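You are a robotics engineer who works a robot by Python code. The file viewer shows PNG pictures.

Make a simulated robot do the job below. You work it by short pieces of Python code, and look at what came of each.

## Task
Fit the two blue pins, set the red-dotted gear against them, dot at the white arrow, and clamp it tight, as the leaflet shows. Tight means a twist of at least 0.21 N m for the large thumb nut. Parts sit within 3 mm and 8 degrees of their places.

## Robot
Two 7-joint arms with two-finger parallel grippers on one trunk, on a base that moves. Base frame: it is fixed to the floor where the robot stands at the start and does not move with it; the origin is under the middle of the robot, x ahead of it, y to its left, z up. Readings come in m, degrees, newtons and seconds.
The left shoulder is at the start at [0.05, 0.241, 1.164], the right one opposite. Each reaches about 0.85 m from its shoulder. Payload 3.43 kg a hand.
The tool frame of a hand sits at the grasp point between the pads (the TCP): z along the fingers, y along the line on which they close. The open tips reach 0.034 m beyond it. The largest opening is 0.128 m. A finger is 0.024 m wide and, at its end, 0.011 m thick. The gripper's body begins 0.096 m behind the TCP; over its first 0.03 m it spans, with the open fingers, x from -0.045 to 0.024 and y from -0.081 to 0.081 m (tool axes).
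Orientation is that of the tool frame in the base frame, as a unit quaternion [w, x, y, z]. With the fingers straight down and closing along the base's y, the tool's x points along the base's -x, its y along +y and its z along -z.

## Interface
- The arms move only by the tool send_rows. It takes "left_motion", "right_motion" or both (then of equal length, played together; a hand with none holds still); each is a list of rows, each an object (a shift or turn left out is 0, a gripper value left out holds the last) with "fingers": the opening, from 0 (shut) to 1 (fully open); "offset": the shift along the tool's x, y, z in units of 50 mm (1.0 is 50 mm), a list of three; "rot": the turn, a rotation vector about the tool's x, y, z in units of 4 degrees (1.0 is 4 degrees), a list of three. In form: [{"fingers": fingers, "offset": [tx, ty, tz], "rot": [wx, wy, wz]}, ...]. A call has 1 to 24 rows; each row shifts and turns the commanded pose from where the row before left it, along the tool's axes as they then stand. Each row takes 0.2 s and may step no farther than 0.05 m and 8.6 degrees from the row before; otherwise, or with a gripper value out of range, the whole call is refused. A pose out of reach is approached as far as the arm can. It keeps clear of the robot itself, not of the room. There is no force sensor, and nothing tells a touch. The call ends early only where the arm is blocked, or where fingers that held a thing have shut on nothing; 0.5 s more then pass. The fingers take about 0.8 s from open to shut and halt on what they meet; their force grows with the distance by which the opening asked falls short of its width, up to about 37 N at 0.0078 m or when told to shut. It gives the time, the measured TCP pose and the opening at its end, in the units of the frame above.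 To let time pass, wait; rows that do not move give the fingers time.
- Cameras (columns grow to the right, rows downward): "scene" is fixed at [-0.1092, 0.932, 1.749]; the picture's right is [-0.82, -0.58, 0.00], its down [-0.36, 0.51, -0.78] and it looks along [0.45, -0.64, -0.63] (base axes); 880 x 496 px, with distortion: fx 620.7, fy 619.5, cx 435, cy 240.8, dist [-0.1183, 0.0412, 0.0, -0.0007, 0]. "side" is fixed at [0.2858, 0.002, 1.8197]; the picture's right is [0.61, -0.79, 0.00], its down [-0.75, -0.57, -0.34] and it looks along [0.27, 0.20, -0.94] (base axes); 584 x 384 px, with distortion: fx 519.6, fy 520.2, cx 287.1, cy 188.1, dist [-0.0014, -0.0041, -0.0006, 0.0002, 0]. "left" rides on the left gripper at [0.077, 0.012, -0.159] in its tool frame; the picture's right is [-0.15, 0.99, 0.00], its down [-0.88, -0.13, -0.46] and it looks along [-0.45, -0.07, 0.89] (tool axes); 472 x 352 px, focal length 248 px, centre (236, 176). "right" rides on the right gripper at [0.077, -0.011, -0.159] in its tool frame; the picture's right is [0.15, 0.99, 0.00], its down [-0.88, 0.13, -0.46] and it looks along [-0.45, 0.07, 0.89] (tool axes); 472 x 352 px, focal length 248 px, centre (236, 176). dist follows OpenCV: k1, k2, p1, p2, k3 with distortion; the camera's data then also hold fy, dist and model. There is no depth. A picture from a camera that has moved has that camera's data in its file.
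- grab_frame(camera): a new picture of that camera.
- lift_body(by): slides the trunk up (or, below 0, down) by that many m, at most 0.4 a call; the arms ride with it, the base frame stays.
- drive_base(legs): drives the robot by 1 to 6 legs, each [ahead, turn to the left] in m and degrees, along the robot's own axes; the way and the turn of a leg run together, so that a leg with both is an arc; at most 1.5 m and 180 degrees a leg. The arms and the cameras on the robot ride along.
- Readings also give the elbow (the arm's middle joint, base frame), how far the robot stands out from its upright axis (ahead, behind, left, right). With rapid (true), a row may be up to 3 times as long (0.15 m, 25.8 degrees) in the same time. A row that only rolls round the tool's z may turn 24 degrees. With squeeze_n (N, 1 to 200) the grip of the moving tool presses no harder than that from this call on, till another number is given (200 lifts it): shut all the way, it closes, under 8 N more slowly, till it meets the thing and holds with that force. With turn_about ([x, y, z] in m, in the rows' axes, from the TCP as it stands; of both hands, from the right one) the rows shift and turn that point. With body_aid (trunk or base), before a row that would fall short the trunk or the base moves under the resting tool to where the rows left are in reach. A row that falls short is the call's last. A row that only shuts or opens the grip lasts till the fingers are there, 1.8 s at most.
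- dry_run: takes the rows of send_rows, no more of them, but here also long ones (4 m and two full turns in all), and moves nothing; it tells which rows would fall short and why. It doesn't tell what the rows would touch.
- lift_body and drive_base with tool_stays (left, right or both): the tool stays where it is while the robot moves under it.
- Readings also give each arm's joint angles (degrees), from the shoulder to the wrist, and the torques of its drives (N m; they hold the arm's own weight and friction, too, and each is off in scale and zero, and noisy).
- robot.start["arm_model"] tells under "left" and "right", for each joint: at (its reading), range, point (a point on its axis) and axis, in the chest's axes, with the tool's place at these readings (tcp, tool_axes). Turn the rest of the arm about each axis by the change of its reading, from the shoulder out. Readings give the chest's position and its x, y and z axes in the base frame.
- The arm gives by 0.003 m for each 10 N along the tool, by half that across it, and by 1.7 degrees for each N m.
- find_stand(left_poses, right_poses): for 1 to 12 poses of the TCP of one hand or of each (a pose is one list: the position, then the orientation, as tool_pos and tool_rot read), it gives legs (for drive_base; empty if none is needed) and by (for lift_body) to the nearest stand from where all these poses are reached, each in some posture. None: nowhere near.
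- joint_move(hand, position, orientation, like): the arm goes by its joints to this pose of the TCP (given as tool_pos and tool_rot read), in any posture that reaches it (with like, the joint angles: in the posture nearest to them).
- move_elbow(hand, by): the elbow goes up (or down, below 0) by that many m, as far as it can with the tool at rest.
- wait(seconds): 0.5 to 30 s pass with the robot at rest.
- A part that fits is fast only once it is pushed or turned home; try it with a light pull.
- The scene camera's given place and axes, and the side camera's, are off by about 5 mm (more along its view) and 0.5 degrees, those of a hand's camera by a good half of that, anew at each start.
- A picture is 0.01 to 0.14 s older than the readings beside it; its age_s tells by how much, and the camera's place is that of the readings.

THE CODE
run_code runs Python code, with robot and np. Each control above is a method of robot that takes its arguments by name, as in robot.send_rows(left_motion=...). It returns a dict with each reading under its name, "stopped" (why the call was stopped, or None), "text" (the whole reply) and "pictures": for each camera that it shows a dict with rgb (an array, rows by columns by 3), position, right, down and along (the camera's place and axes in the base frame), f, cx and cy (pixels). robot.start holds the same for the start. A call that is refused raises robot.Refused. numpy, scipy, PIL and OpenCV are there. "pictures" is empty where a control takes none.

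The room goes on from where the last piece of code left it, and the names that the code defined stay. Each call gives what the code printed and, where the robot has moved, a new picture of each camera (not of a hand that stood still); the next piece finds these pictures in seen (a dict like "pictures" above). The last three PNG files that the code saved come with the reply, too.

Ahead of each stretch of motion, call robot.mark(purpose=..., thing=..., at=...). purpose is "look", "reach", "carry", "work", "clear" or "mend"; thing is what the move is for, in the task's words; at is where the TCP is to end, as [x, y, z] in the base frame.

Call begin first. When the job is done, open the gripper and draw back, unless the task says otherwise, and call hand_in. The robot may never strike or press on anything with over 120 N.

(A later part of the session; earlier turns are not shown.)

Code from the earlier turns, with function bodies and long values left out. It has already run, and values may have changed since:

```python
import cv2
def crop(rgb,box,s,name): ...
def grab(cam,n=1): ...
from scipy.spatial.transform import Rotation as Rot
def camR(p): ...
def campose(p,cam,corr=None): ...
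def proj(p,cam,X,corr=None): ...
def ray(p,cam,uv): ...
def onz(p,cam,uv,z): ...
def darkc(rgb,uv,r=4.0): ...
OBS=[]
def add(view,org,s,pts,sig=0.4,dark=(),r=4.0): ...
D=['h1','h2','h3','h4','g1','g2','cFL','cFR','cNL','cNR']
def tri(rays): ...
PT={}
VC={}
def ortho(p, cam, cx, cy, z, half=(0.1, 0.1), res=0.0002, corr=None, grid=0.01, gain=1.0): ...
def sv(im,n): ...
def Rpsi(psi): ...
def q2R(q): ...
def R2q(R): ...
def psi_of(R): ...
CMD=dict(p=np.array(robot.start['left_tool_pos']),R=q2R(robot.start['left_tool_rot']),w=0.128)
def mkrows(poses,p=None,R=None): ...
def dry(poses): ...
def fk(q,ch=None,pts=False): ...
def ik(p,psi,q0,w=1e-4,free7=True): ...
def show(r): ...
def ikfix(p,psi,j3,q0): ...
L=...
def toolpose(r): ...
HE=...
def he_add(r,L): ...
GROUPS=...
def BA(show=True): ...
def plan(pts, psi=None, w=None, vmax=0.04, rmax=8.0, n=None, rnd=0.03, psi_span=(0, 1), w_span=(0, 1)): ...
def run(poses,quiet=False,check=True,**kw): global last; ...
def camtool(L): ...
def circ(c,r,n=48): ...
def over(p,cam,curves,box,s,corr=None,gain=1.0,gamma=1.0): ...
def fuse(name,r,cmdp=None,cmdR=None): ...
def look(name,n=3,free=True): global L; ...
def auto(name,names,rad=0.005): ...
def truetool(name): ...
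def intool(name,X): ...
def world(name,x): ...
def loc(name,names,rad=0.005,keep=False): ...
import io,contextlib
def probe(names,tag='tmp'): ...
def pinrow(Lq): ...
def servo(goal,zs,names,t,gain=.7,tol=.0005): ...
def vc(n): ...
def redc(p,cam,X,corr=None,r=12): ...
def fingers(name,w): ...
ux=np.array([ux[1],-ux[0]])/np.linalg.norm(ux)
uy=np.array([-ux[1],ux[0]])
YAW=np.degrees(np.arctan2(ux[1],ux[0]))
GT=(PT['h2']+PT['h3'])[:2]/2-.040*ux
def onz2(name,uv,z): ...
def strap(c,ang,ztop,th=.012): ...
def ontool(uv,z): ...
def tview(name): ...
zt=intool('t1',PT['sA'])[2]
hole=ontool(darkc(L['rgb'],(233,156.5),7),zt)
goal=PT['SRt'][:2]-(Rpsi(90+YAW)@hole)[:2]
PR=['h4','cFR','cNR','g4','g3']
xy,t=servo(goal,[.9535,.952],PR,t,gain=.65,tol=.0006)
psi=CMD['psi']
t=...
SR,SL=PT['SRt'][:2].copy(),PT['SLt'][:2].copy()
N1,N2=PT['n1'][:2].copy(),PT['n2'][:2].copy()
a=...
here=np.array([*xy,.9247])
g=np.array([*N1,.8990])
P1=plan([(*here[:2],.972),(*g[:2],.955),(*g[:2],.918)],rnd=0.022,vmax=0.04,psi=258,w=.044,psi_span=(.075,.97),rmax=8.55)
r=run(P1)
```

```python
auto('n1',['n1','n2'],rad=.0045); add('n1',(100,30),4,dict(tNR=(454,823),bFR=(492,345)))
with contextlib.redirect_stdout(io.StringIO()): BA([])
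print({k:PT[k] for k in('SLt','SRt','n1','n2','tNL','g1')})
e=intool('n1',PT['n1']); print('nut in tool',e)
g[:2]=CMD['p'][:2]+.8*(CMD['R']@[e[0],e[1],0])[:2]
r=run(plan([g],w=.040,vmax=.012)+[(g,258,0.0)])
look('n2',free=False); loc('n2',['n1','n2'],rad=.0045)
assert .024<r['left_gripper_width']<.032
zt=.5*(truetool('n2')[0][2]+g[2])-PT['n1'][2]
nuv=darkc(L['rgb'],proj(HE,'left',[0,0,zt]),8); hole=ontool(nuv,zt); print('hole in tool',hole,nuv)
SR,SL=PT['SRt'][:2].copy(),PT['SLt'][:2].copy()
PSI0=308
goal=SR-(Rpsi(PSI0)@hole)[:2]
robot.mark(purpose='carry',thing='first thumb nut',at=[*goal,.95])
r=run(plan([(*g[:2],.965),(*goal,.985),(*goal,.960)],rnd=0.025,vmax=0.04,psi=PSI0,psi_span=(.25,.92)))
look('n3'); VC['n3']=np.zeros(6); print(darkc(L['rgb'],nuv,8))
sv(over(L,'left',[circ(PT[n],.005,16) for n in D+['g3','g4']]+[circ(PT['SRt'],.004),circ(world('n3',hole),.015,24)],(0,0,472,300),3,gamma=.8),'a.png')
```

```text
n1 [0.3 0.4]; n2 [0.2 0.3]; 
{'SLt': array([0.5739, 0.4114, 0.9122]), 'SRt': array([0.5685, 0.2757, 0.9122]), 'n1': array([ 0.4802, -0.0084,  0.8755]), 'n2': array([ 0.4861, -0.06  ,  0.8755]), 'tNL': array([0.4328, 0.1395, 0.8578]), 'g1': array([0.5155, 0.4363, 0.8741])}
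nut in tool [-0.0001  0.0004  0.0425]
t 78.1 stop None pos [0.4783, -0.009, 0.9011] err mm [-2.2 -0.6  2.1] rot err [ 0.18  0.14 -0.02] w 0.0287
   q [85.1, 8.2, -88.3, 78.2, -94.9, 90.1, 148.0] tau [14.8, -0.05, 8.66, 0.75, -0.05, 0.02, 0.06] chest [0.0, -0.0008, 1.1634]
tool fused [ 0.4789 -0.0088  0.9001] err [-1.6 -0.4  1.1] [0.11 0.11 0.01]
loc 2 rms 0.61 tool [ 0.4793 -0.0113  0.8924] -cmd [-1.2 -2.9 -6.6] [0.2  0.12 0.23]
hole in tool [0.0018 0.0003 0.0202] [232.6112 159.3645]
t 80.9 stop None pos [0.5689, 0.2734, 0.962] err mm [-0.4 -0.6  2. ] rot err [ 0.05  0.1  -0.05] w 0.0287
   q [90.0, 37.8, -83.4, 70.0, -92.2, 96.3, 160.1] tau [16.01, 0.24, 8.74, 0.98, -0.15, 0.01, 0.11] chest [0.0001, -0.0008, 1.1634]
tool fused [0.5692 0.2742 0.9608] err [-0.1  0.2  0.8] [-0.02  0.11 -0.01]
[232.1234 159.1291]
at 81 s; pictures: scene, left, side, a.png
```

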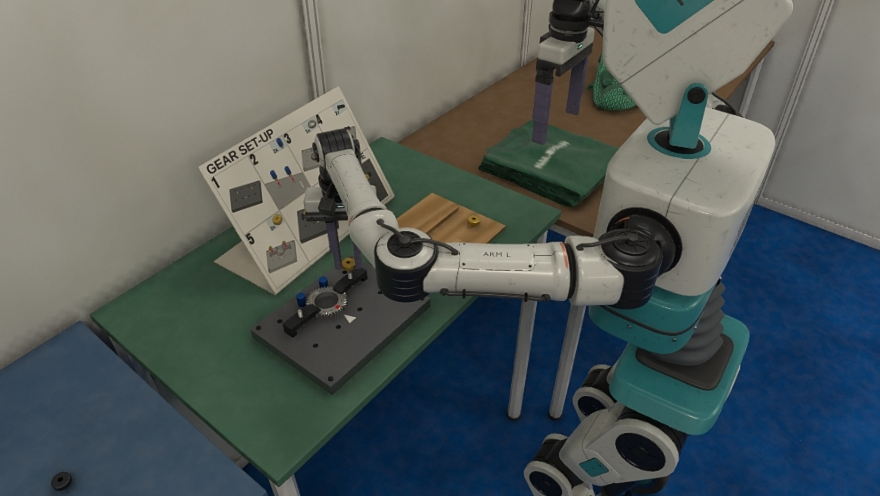

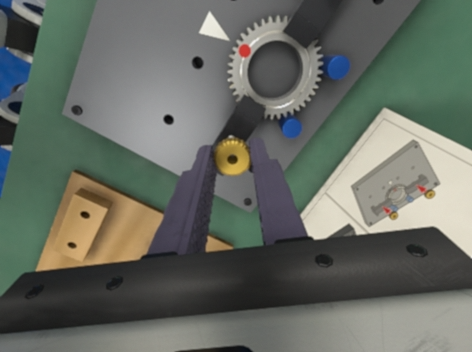

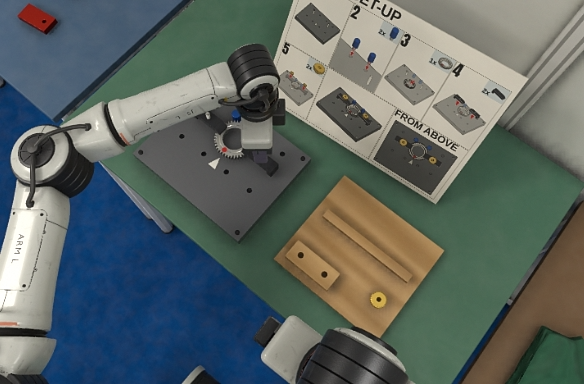

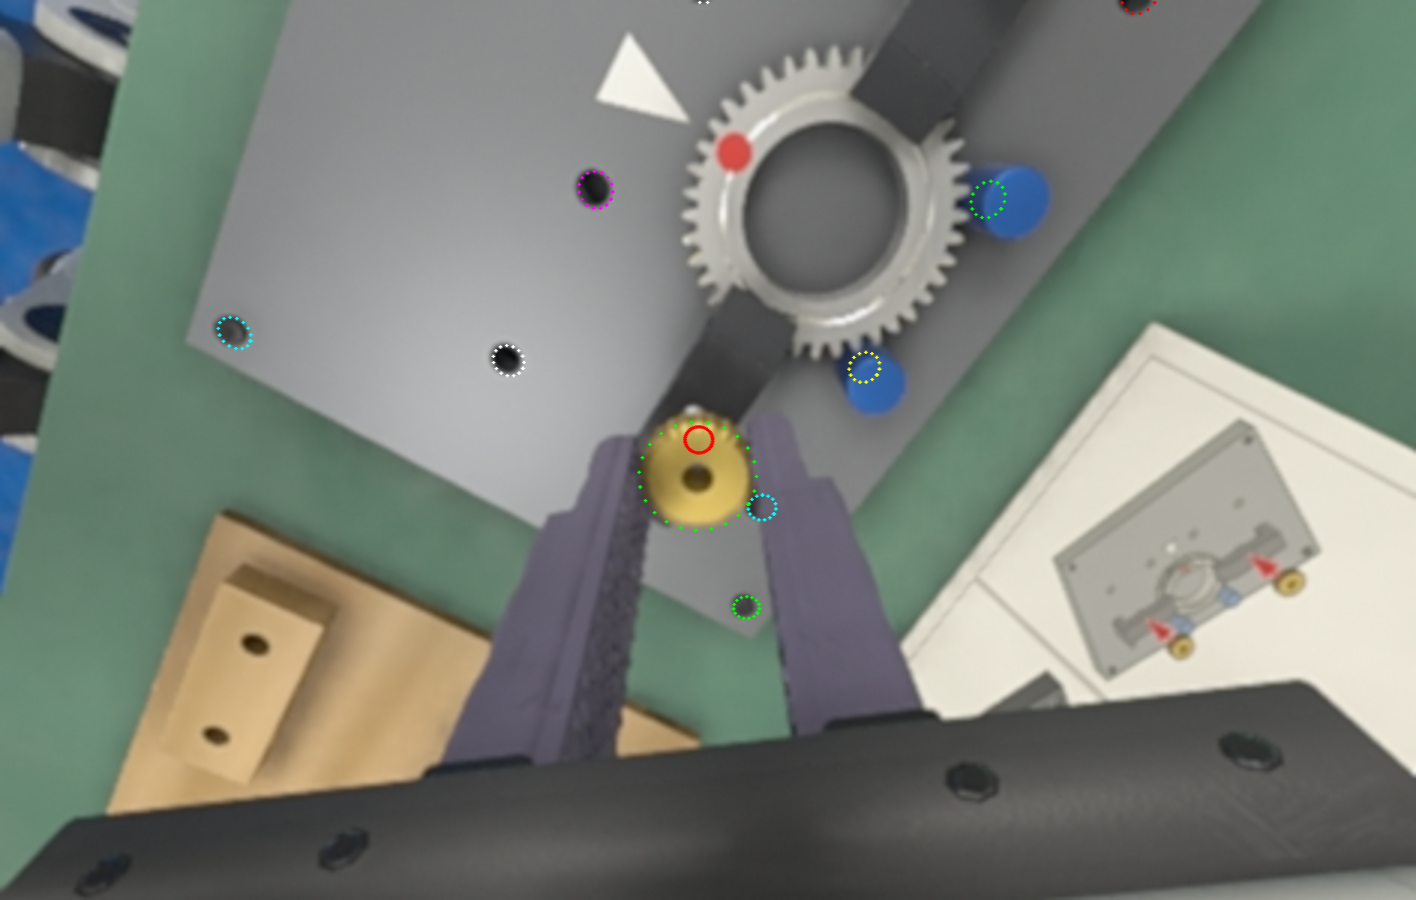

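```python
zt=.8994-PT['n1'][2]
nuv=darkc(L['rgb'],nuv,8); hole=ontool(nuv,zt); hole[1]=0; print('hole in tool',hole)
PN=['g3','g4','cFR','cNR']
t=loc('n3',PN,keep=True)
goal=SR-(Rpsi(PSI0)@hole)[:2]; print(goal-t[:2])
xy,t=servo(goal,[.9575,.956],PN,t,gain=.8,tol=.0005)
if np.linalg.norm(goal-t[:2])<.0008:
  for zs in [(.954,.952,.950),(.9475,)]:
    r=run([((*xy,z),PSI0,None) for z in zs],quiet=True); t=probe(PN)
    print(zs[-1],t,((t-CMD['p'])*1000).round(1),r['left_joint torques'],darkc(L['rgb'],nuv,8))
    if t[2]-zs[-1]>.002: break
sv(over(L,'left',[circ(PT['SRt'],.0035,16)],(170,100,300,210),8,vc('tmp'),gamma=.8),'a.png')
Sc=grab('scene',3); sv(over(Sc,'scene',[circ(PT['SRt'],.004,12)],(315,245,385,305),14,gamma=.6),'b.png')
```

```text
hole in tool [0.0005 0.     0.0239]
loc 4 rms 0.10 tool [0.5701 0.2741 0.961 ] -cmd [0.8 0.1 1. ] [-0.01  0.    0.1 ]
[-0.0013  0.0012]
servo [0.5688 0.2752 0.9583] left [-0.1  0.1] 15.48
0.95 [0.5679 0.2752 0.9508] [-0.3  0.2  0.8] [14.74, -0.1, 8.3, 0.48, 0.07, 0.04, 0.02] [232.139  159.1472]
0.9475 [0.5678 0.2752 0.9484] [-0.4  0.2  0.9] [14.7, 0.38, 8.48, 1.11, 0.25, 0.06, 0.08] [232.1612 159.0373]
at 83 s; pictures: scene, left, side, a.png, b.png
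```

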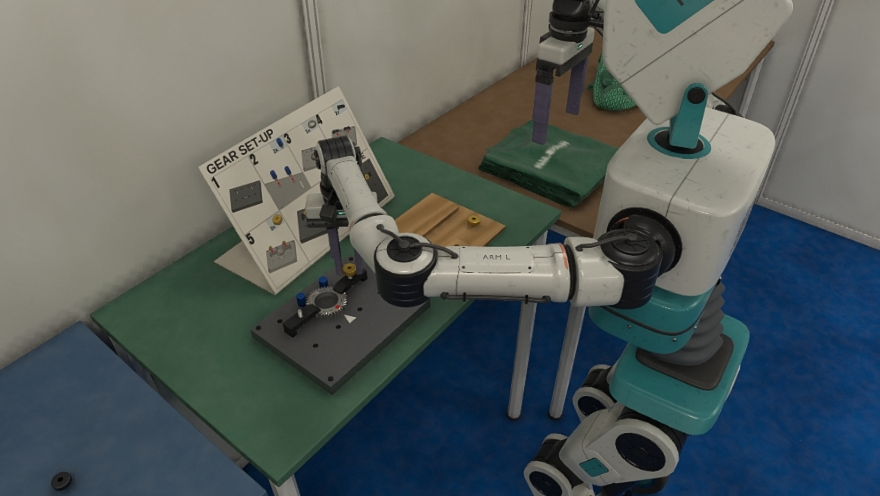

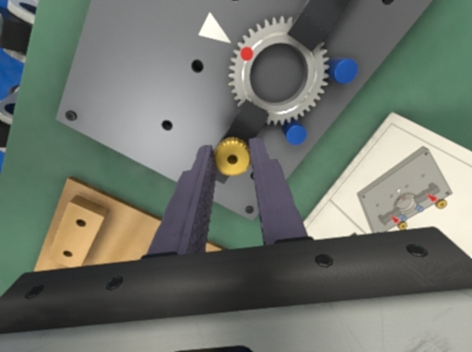

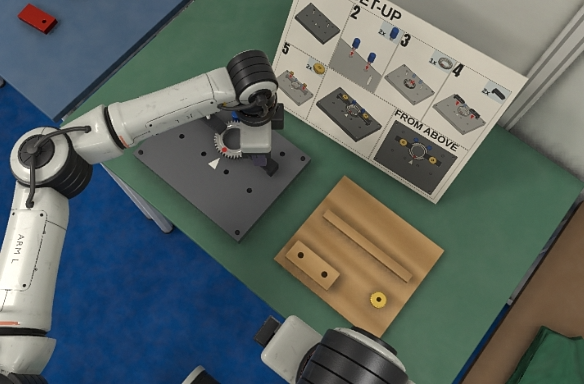

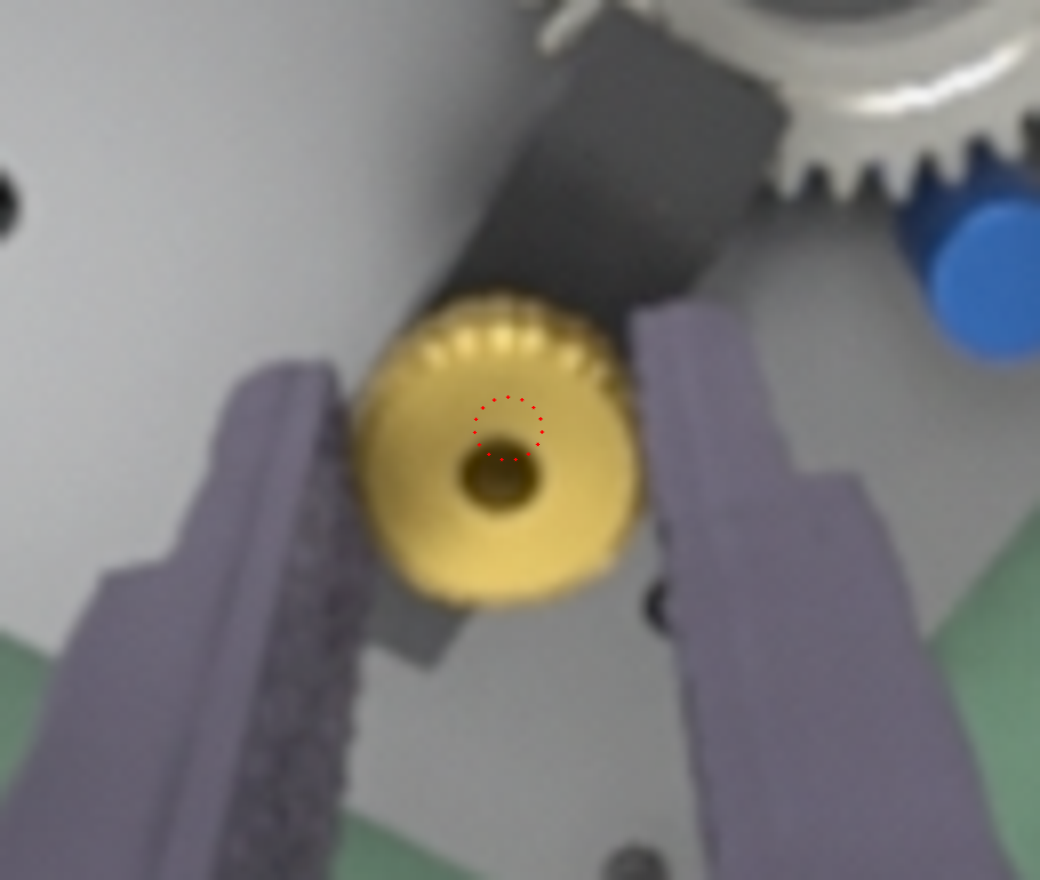

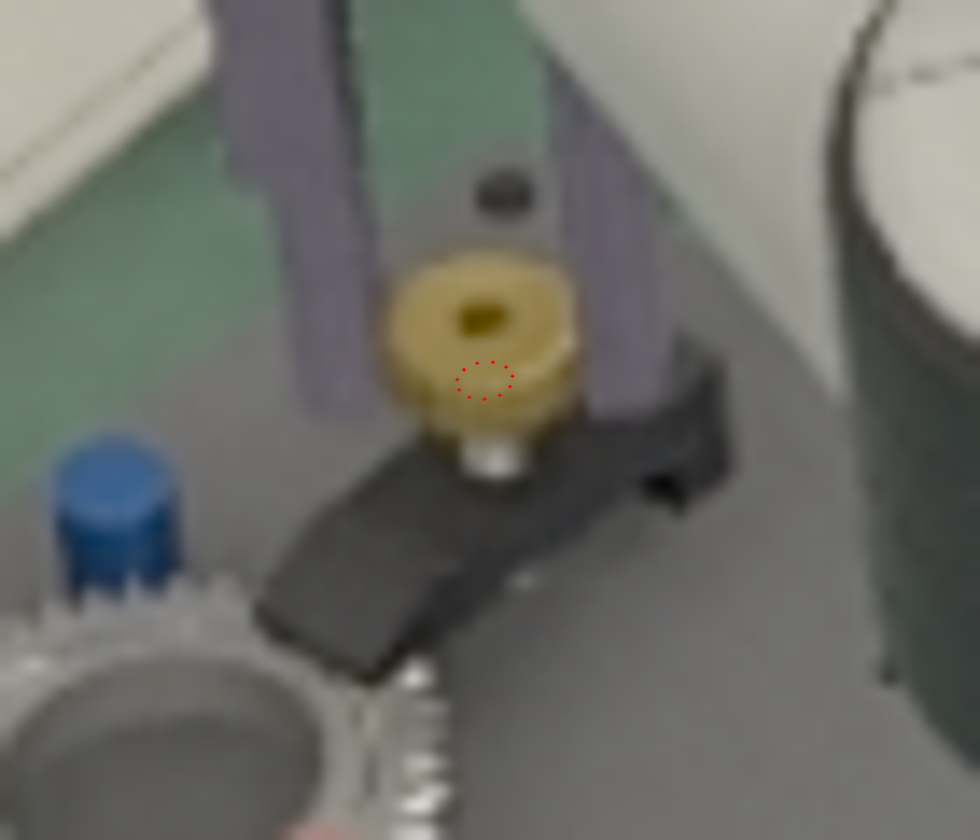

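```python
robot.mark(purpose='work',thing='first thumb nut',at=[*xy,.941])
xy=xy+[.0003,0]
for z in (.9445,.942):
    r=run([((*xy,z),PSI0,None)],quiet=True); t=probe(PN)
    print(z,t,((t-CMD['p'])*1000).round(1),r['left_joint torques'],darkc(L['rgb'],nuv,8))
    if t[2]-z>.0022: break
```

```text
0.9445 [0.5682 0.2754 0.9444] [-0.4  0.4 -0.1] [14.79, 0.28, 8.61, 1.88, 0.84, 0.24, 0.09] [231.7395 159.2273]
0.942 [0.5682 0.2755 0.9444] [-0.3  0.5  2.4] [11.95, -0.42, 6.84, 1.02, 0.65, 0.16, 0.07] [231.8039 159.364 ]
at 84 s; pictures: scene, left, side
```

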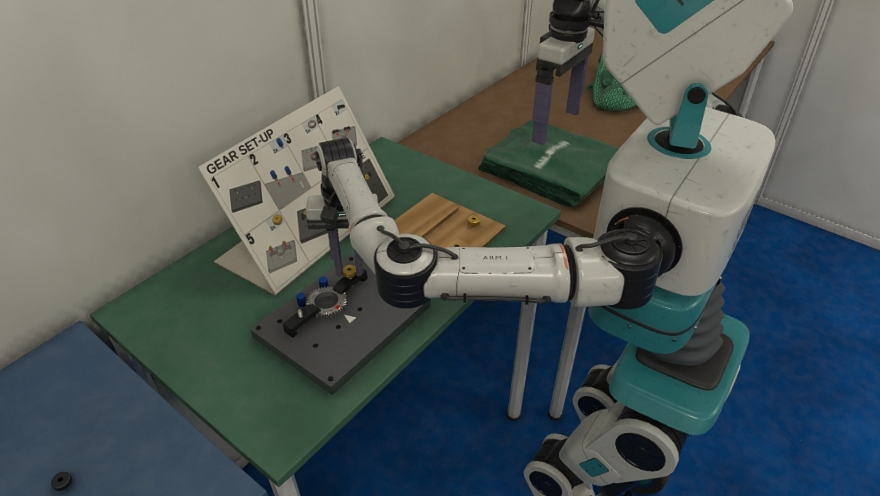

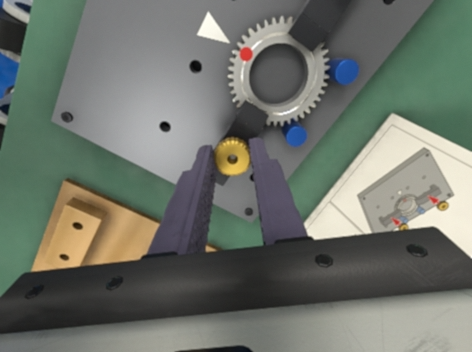

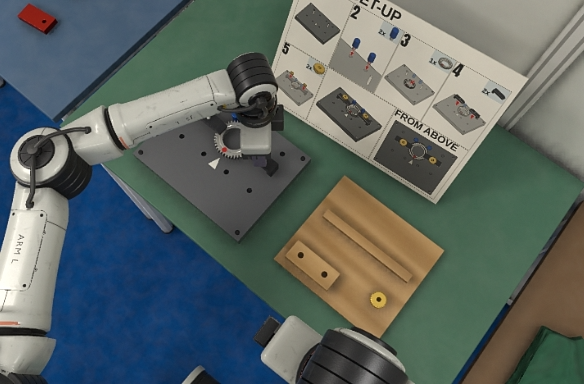

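```python
def visible(Lq):
    m=np.zeros((352,472),np.uint8)
    k=(max(CMD['w'],.029)-.029)*650
    for poly in ([(198-k,143),(214,143),(216,170),(206,256),(146-2.5*k,256),(180-1.3*k,168)],[(247,136),(264+k,134),(280+1.3*k,158),(309+2.5*k,240),(262,244)],[(0,268),(472,215),(472,352),(0,352)]):
        cv2.fillPoly(m,[np.int32(poly)],1)
    cv2.circle(m,(232,157),22,1,-1)
    boxes=[np.array([[*(c+a*ux+b*uy),z] for a in(-.013,.013) for b in(-.04,.04) for z in(.874,.899)]) for c in(SL,SR)]
    boxes+=[np.r_[circ((*c,.9),.015,12),circ((*c,.92),.015,12)] for c in(SL,SR)]+[circ((*GT,.887),.042,16)]+[np.r_[circ(PT[n],.009,8),circ(PT[n]+[0,0,.023],.009,8)] for n in('h2','h3')]
    for b in boxes: cv2.fillPoly(m,[cv2.convexHull(np.int32(proj(Lq,'left',b)))],1)
    m[0]=m[-1]=1; m[:,0]=m[:,-1]=1
    d=cv2.distanceTransform(1-m,cv2.DIST_L2,3); out=[]
    for n in ['h1','h4','g1','g2','g3','g4','cFL','cFR','cNL','cNR']:
        uv=proj(Lq,'left',PT[n]); rp=np.linalg.norm(proj(Lq,'left',circ(PT[n],.005))-uv,axis=1).max()
        if 0<uv[0]<471 and 0<uv[1]<351 and d[int(uv[1]),int(uv[0])]>rp+3: out.append(n)
    return out
def probe2():
    with contextlib.redirect_stdout(io.StringIO()):
        look('tmp',n=1,free=False); v=visible(L); t=loc('tmp',v) if len(v)>=2 else camtool(L)[0]
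    R=camtool(L)[1]
    print('psi %.0f'%CMD['psi'],len(v),t,((t-CMD['p'])*1000).round(1),np.degrees(Rot.from_matrix(R@CMD['R'].T).as_rotvec()).round(2),last['left_joint torques'],'q7',last['left_joint angles'][6],'w',last['left_gripper_width']); return t
def roll(to,step=20,w=None,**kw):
    n=int(np.ceil(abs(to-CMD['psi'])/step)); return run([(CMD['p'].copy(),s,w) for s in np.linspace(CMD['psi'],to,n+1)[1:]],quiet=True,**kw)
for to in (230,150):
    r=roll(to,16); t=probe2()
    if abs(r['left_joint torques'][6]-.05)>.2: break
Sc=grab('scene',3); sv(over(Sc,'scene',[circ(PT['SRt'],.004,12)],(315,245,385,305),14,gamma=.6),'b.png')
crop(L['rgb'],(100,0,400,250),4,'a.png')
```

```text
psi 230 5 [0.5683 0.2756 0.9444] [-0.2  0.6  2.4] [ 0.19 -0.34  0.48] [12.78, -0.48, 6.56, 0.96, 0.59, 0.29, 0.0] q7 83.3 w 0.0283
psi 150 6 [0.5684 0.2758 0.9445] [-0.1  0.8  2.5] [-0.14 -0.18  0.52] [12.88, -0.14, 7.26, 1.34, 0.12, -0.2, 0.01] q7 2.8 w 0.0283
at 87 s; pictures: scene, left, side, b.png, a.png
```

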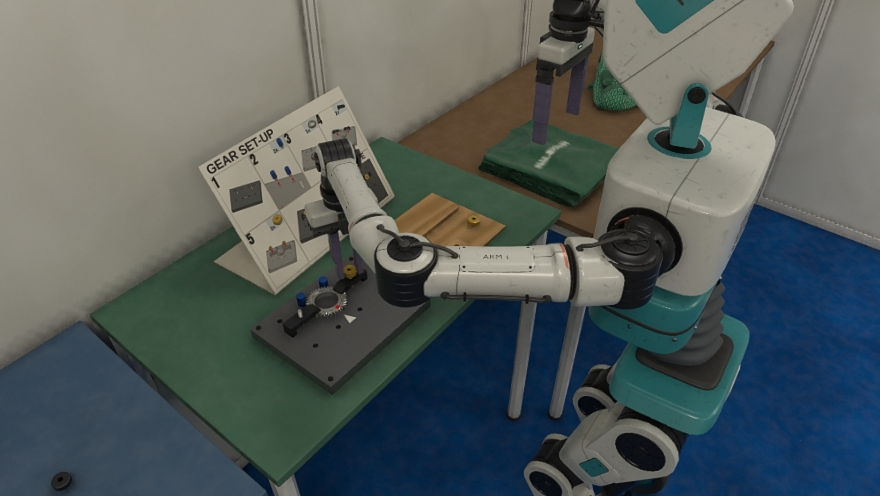

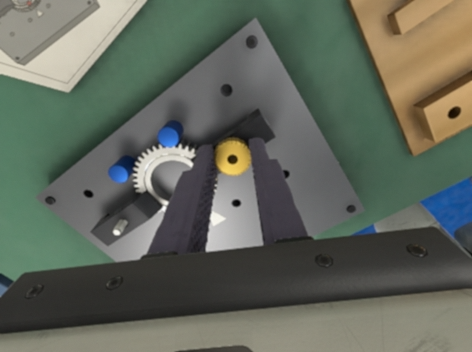

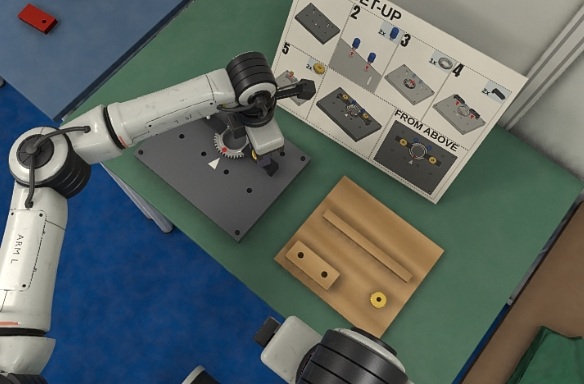

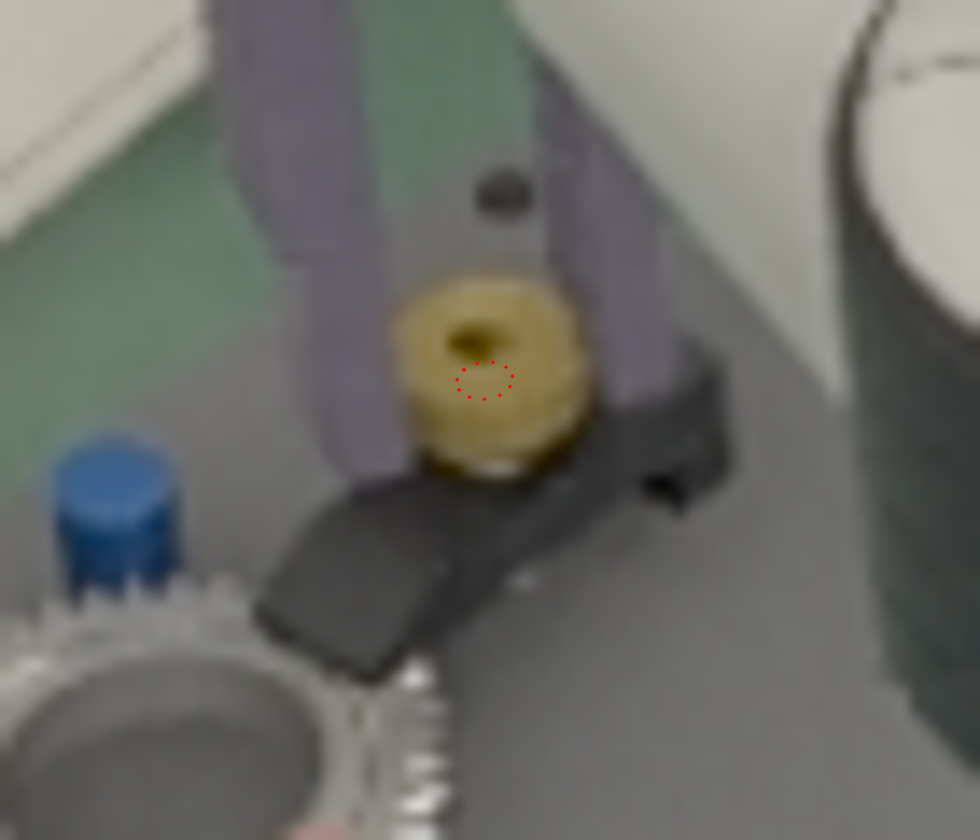

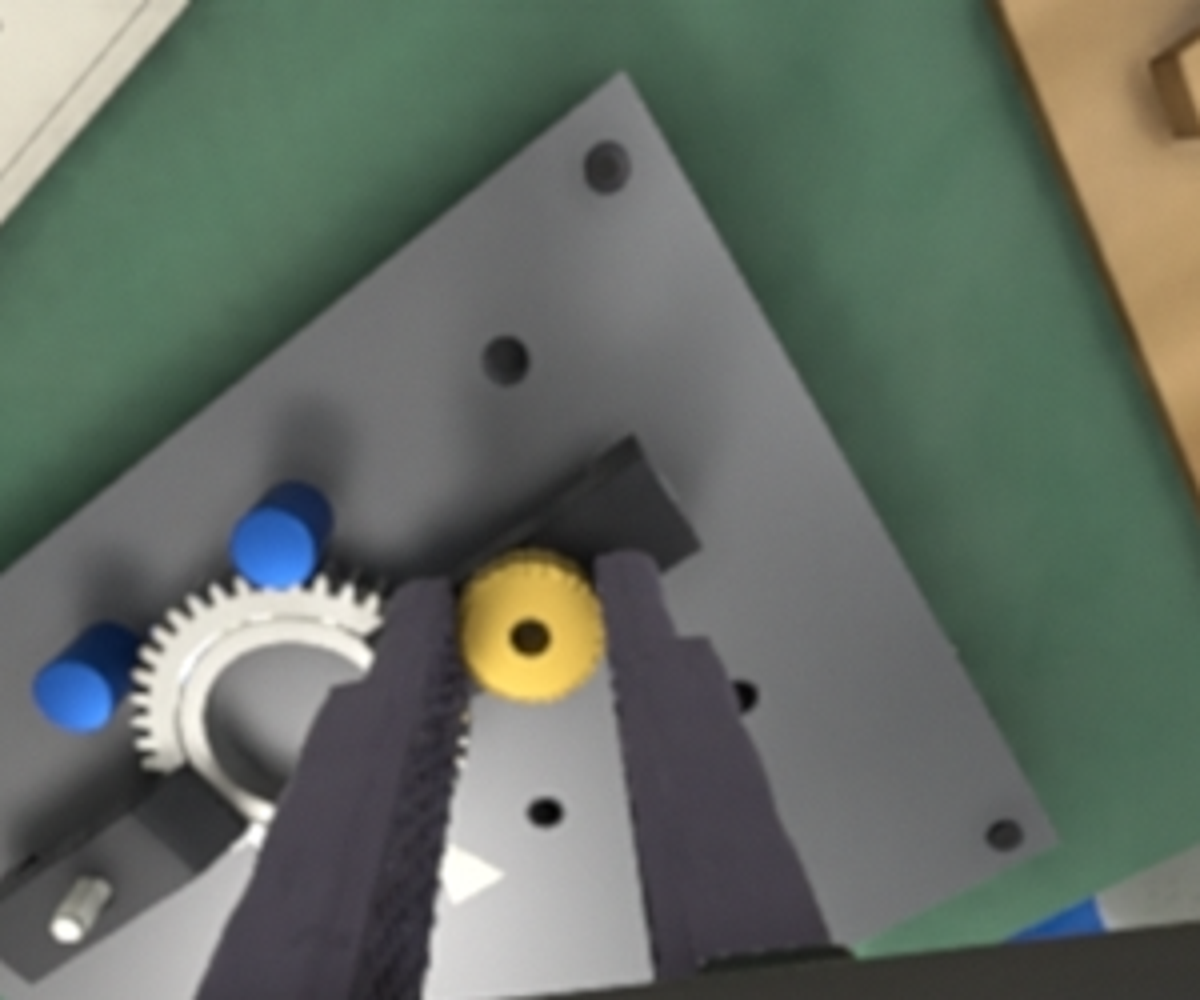

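```python
for to in (66,-16):
    r=roll(to,21); t=probe2()
    if abs(r['left_joint torques'][6]-.05)>.2: break
print(darkc(L['rgb'],nuv,8))
Sc=grab('scene',3); sv(over(Sc,'scene',[circ(PT['SRt'],.004,12)],(315,245,385,305),14,gamma=.6),'b.png')
crop(L['rgb'],(100,0,400,250),4,'a.png')
```

```text
psi 66 5 [0.5684 0.2757 0.9441] [-0.1  0.7  2.1] [-0.01  0.2  -0.12] [13.69, -0.12, 7.04, 0.32, 0.15, 0.17, -0.01] q7 -81.9 w 0.0283
psi -16 4 [0.5685 0.2756 0.9438] [-0.   0.7  1.8] [0.3  0.04 0.  ] [13.28, 0.18, 7.4, 0.35, 0.21, 0.09, -0.02] q7 -163.4 w 0.0283
[232.7198 159.5977]
at 89 s; pictures: scene, left, side, b.png, a.png
```

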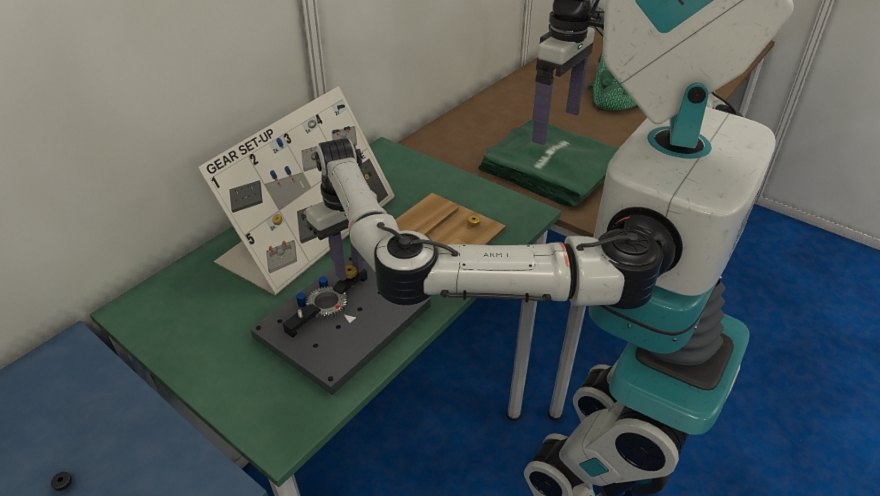

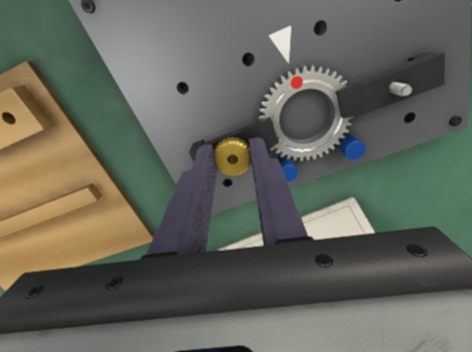

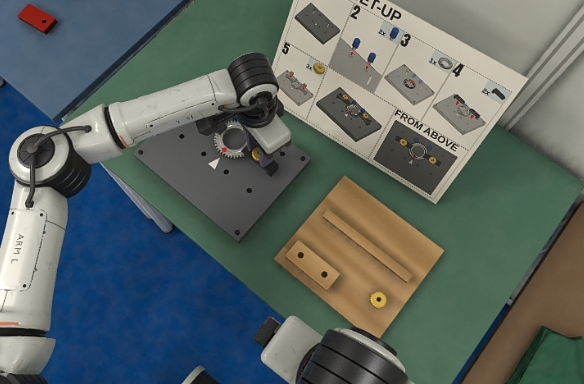

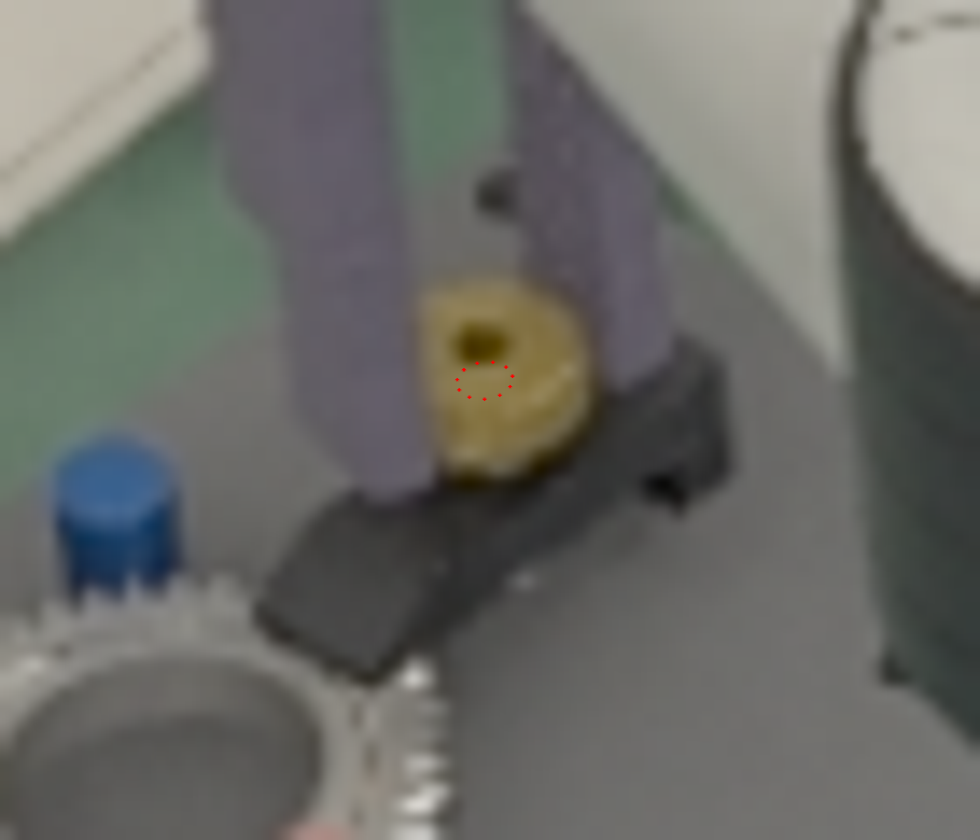

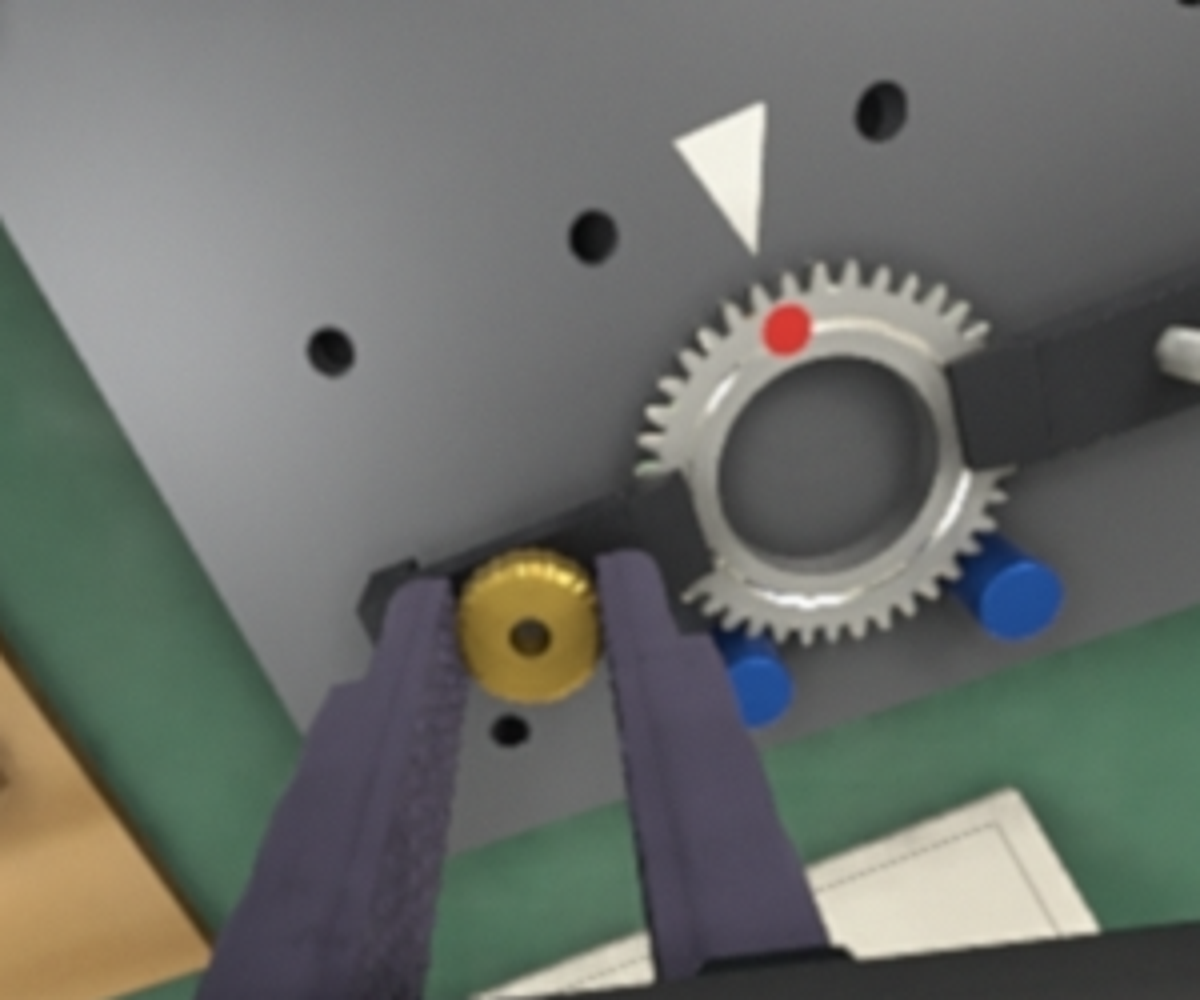

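```python
PITCH=.00125; FEED=True
def screw(to,step=22):
    global FEED
    n=int(np.ceil(abs(to-CMD['psi'])/step)); p=CMD['p'].copy(); s0=CMD['psi']
    if FEED:
        try: return run([(p+[0,0,PITCH*(s-s0)/360],s,None) for s in np.linspace(s0,to,n+1)[1:]],quiet=True)
        except robot.Refused as e: print('no feed:',e); FEED=False
    return roll(to,step)
def regrip(to,p=None,sq=20):
    p=CMD['p'].copy() if p is None else np.array(p); s0=CMD['psi']; n=int(np.ceil(abs(to-s0)/23.5))
    return run([(CMD['p'].copy(),s0,.041)]+([(p,s0+6,None)] if np.linalg.norm(p-CMD['p'])>1e-6 else [])+[(p,s,None) for s in np.linspace(s0,to,n+1)[1:]],quiet=True), run([(p,to,0.0)],quiet=True,squeeze_n=sq)
regrip(310,[CMD['p'][0],CMD['p'][1]+.0004,.942]); t=probe2(); print(darkc(L['rgb'],nuv,8))
for to in (147,-16):
    r=screw(to); t=probe2()
    if abs(r['left_joint torques'][6]-.05)>.2: break
print(darkc(L['rgb'],nuv,8))
Sc=grab('scene',3); sv(over(Sc,'scene',[circ(PT['SRt'],.004,12)],(315,245,385,305),14,gamma=.6),'b.png')
```

```text
psi 310 4 [0.5679 0.2763 0.9426] [-0.7  0.9  0.6] [-0.28 -0.01  0.38] [14.94, -0.1, 8.45, 0.23, 0.03, 0.1, 0.05] q7 162.7 w 0.029
[231.8571 161.0009]
psi 147 6 [0.5688 0.2756 0.9427] [0.3 0.2 1.3] [-0.29 -0.25  0.1 ] [13.99, 1.47, 7.37, 0.15, -0.19, 0.83, -0.01] q7 -0.5 w 0.029
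psi -16 4 [0.5678 0.2761 0.9418] [-0.7  0.7  1. ] [-0.22 -0.04  0.06] [13.48, 0.41, 7.03, 0.15, -0.2, 0.25, 0.08] q7 -163.6 w 0.029
[233.0527 160.8302]
at 99 s; pictures: scene, side, b.png
```

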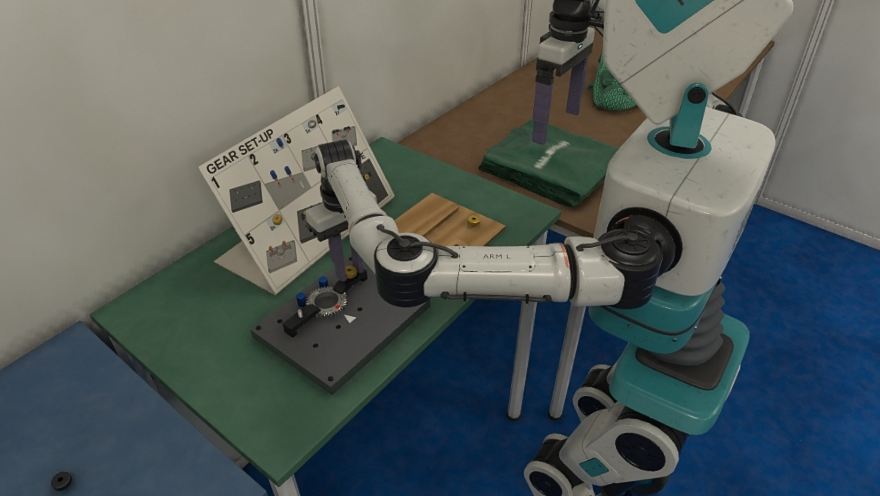

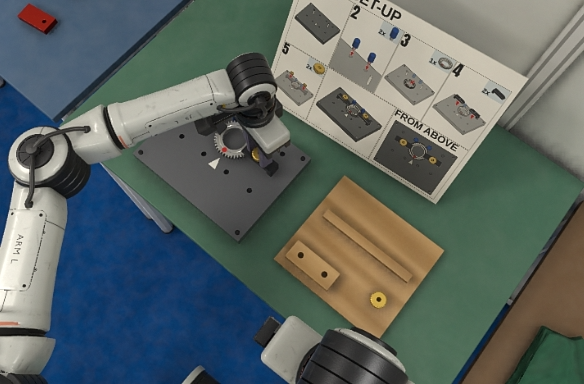

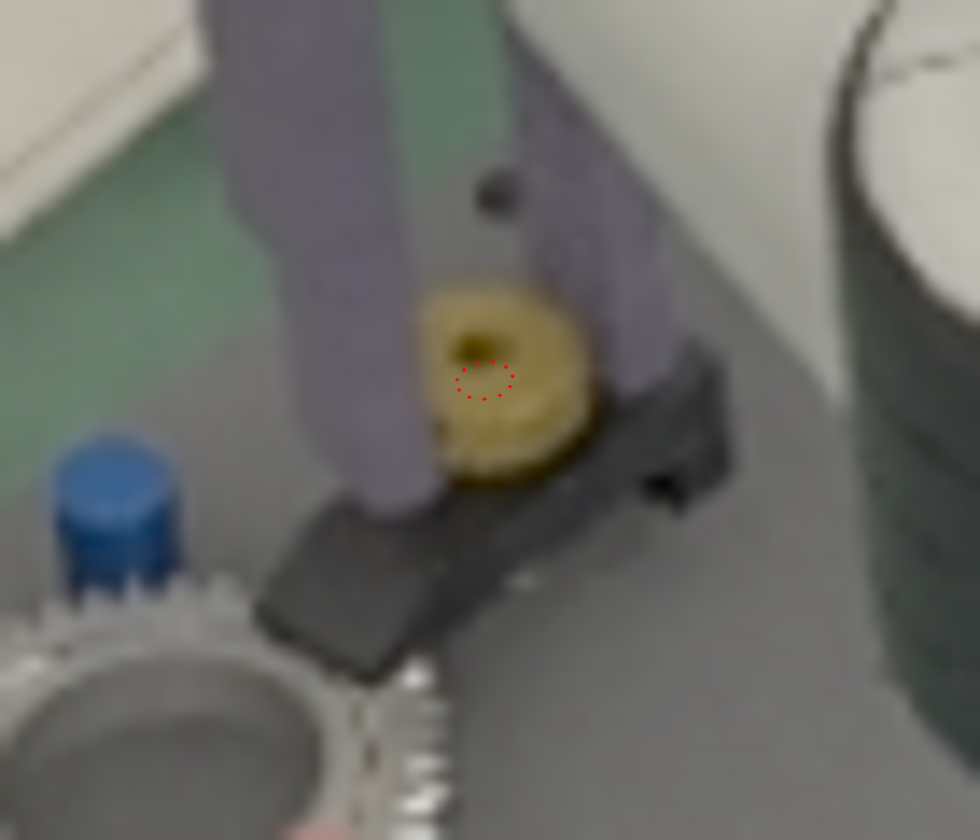

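```python
regrip(310); t=probe2(); print(darkc(L['rgb'],nuv,8))
for to in (147,-16):
    r=screw(to); t=probe2()
    if abs(r['left_joint torques'][6]-.05)>.15: break
print(darkc(L['rgb'],nuv,8))
Sc=grab('scene',3); sv(over(Sc,'scene',[circ(PT['SRt'],.004,12)],(315,245,385,305),14,gamma=.6),'b.png')
sv(over(L,'left',strap(SR,90+YAW,.8988)[:1]+strap(SL,270+YAW,.8988)[:1],(170,30,460,210),5,vc('tmp'),gamma=.7),'a.png')
```

```text
psi 310 4 [0.5676 0.2763 0.9407] [-0.9  0.9 -0.1] [ 0.1  -0.06  0.23] [15.03, 0.14, 8.39, 0.25, -0.09, 0.05, 0.06] q7 162.8 w 0.0292
[231.9747 161.9277]
psi 147 6 [0.5691 0.2752 0.9407] [ 0.5 -0.2  0.4] [-0.08 -0.35  0.11] [14.12, 0.41, 7.24, 1.08, 0.28, 0.5, 0.02] q7 -0.3 w 0.0292
psi -16 4 [0.5677 0.2761 0.9401] [-0.9  0.7  0.4] [-0.06  0.27  0.28] [15.66, 0.46, 8.18, 0.67, -0.15, -0.01, 0.02] q7 -163.3 w 0.0292
[232.8634 161.6506]
at 108 s; pictures: scene, side, b.png, a.png
```

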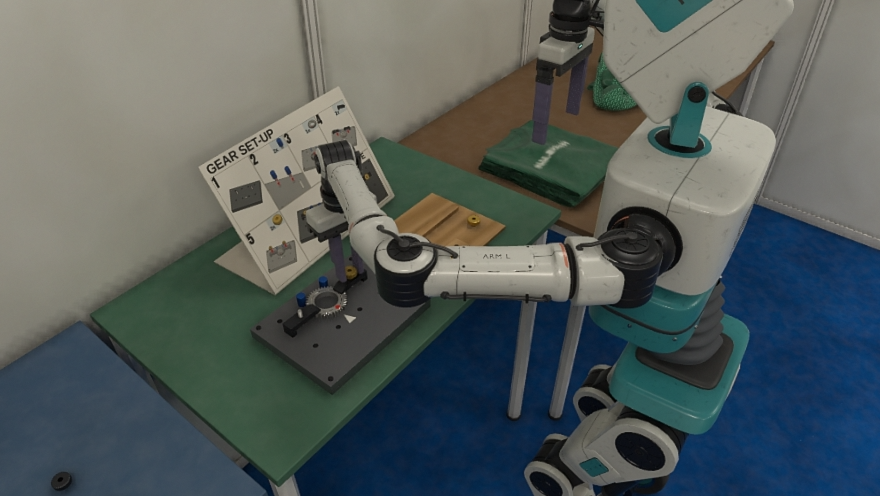

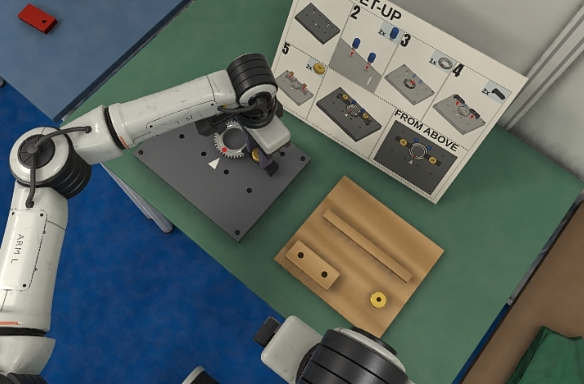

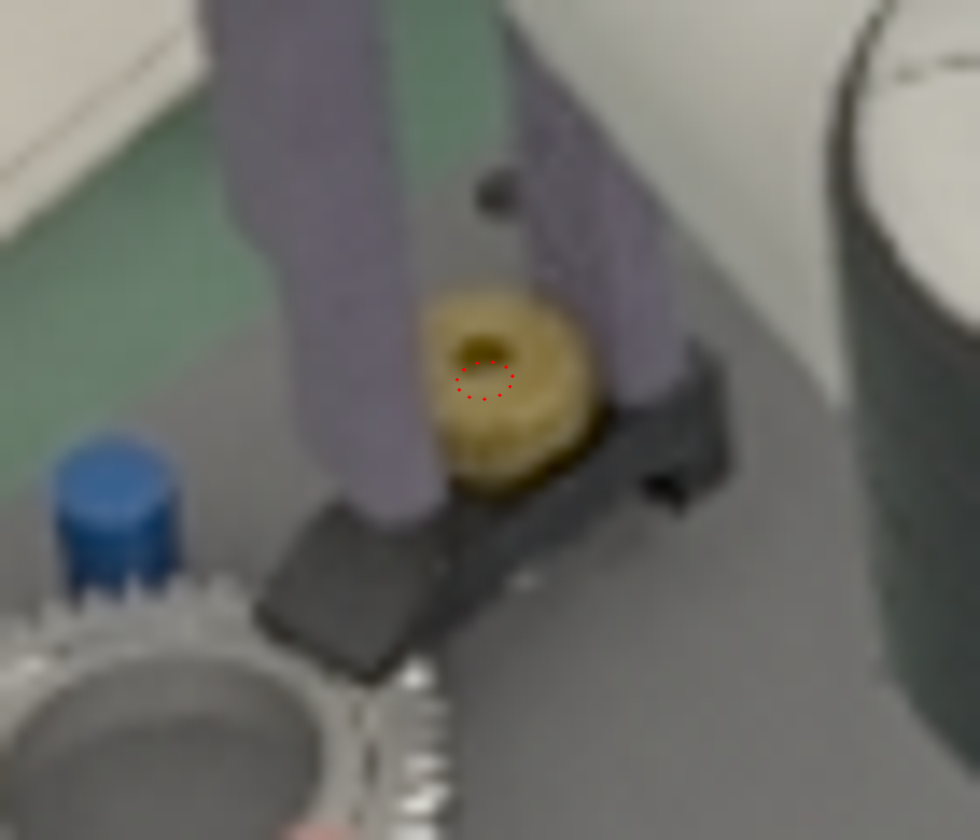

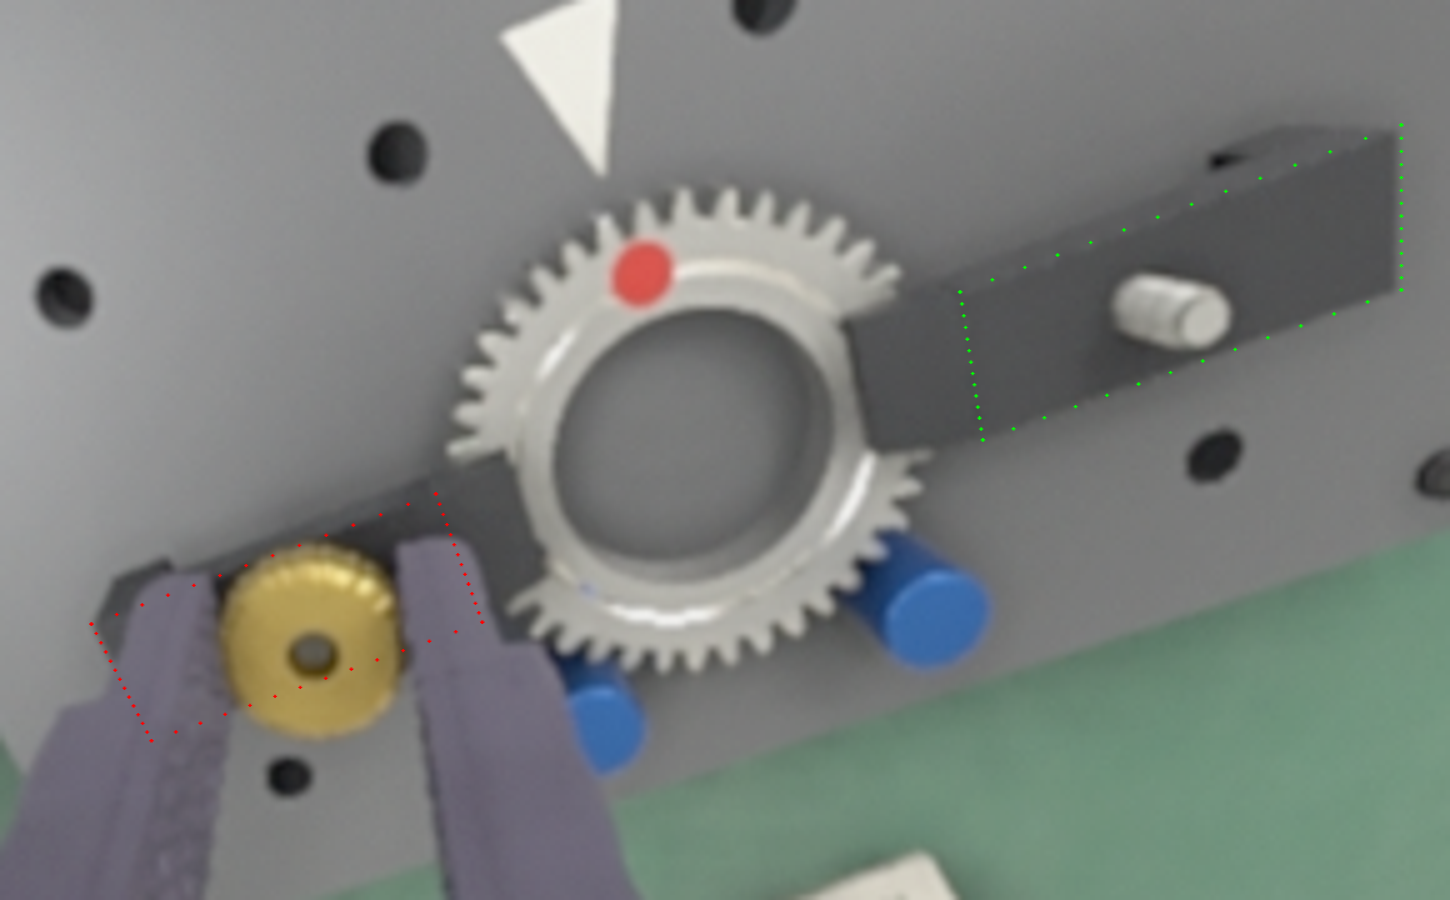

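```python
regrip(310); t=probe2(); print(darkc(L['rgb'],nuv,8))
for to in (228,147,66,-16):
    r=screw(to); t=probe2()
    if abs(r['left_joint torques'][6]-.05)>.12: break
print(darkc(L['rgb'],nuv,8))
Sc=grab('scene',3); sv(over(Sc,'scene',[circ(PT['SRt'],.004,12)],(315,245,385,305),14,gamma=.6),'b.png')
sv(over(L,'left',strap(SR,90+YAW,.8988)[:1]+strap(SL,270+YAW,.8988)[:1],(80,20,400,260),4,vc('tmp'),gamma=.7),'a.png')
```

```text
psi 310 4 [0.5675 0.2764 0.9395] [-1.1  1.  -0.2] [ 0.14 -0.04  0.1 ] [15.06, 0.37, 8.53, 0.27, 0.09, 0.01, 0.04] q7 162.7 w 0.0291
[231.6576 162.5654]
psi 228 5 [0.5692 0.2768 0.9396] [0.7 1.4 0.2] [-0.17 -0.12 -0.15] [13.05, 0.26, 7.31, 0.92, 0.56, 0.59, 0.01] q7 80.1 w 0.0291
psi 147 6 [0.5692 0.275  0.9394] [ 0.6 -0.4  0.3] [-0.17 -0.48  0.02] [13.73, 0.53, 6.12, 0.52, 0.24, 1.06, -0.03] q7 -0.3 w 0.0291
psi 66 5 [0.5679 0.2748 0.9391] [-0.7 -0.6  0.2] [-0.2  -0.15  0.08] [14.02, 1.51, 6.99, -0.43, -0.8, 0.32, 0.05] q7 -81.4 w 0.0291
psi -16 3 [0.5674 0.276  0.939 ] [-1.1  0.6  0.3] [-0.09  0.15  0.06] [15.19, -0.17, 8.53, 0.33, 0.02, -0.38, 0.02] q7 -163.5 w 0.0291
[232.8678 162.1411]
at 118 s; pictures: scene, side, b.png, a.png
```

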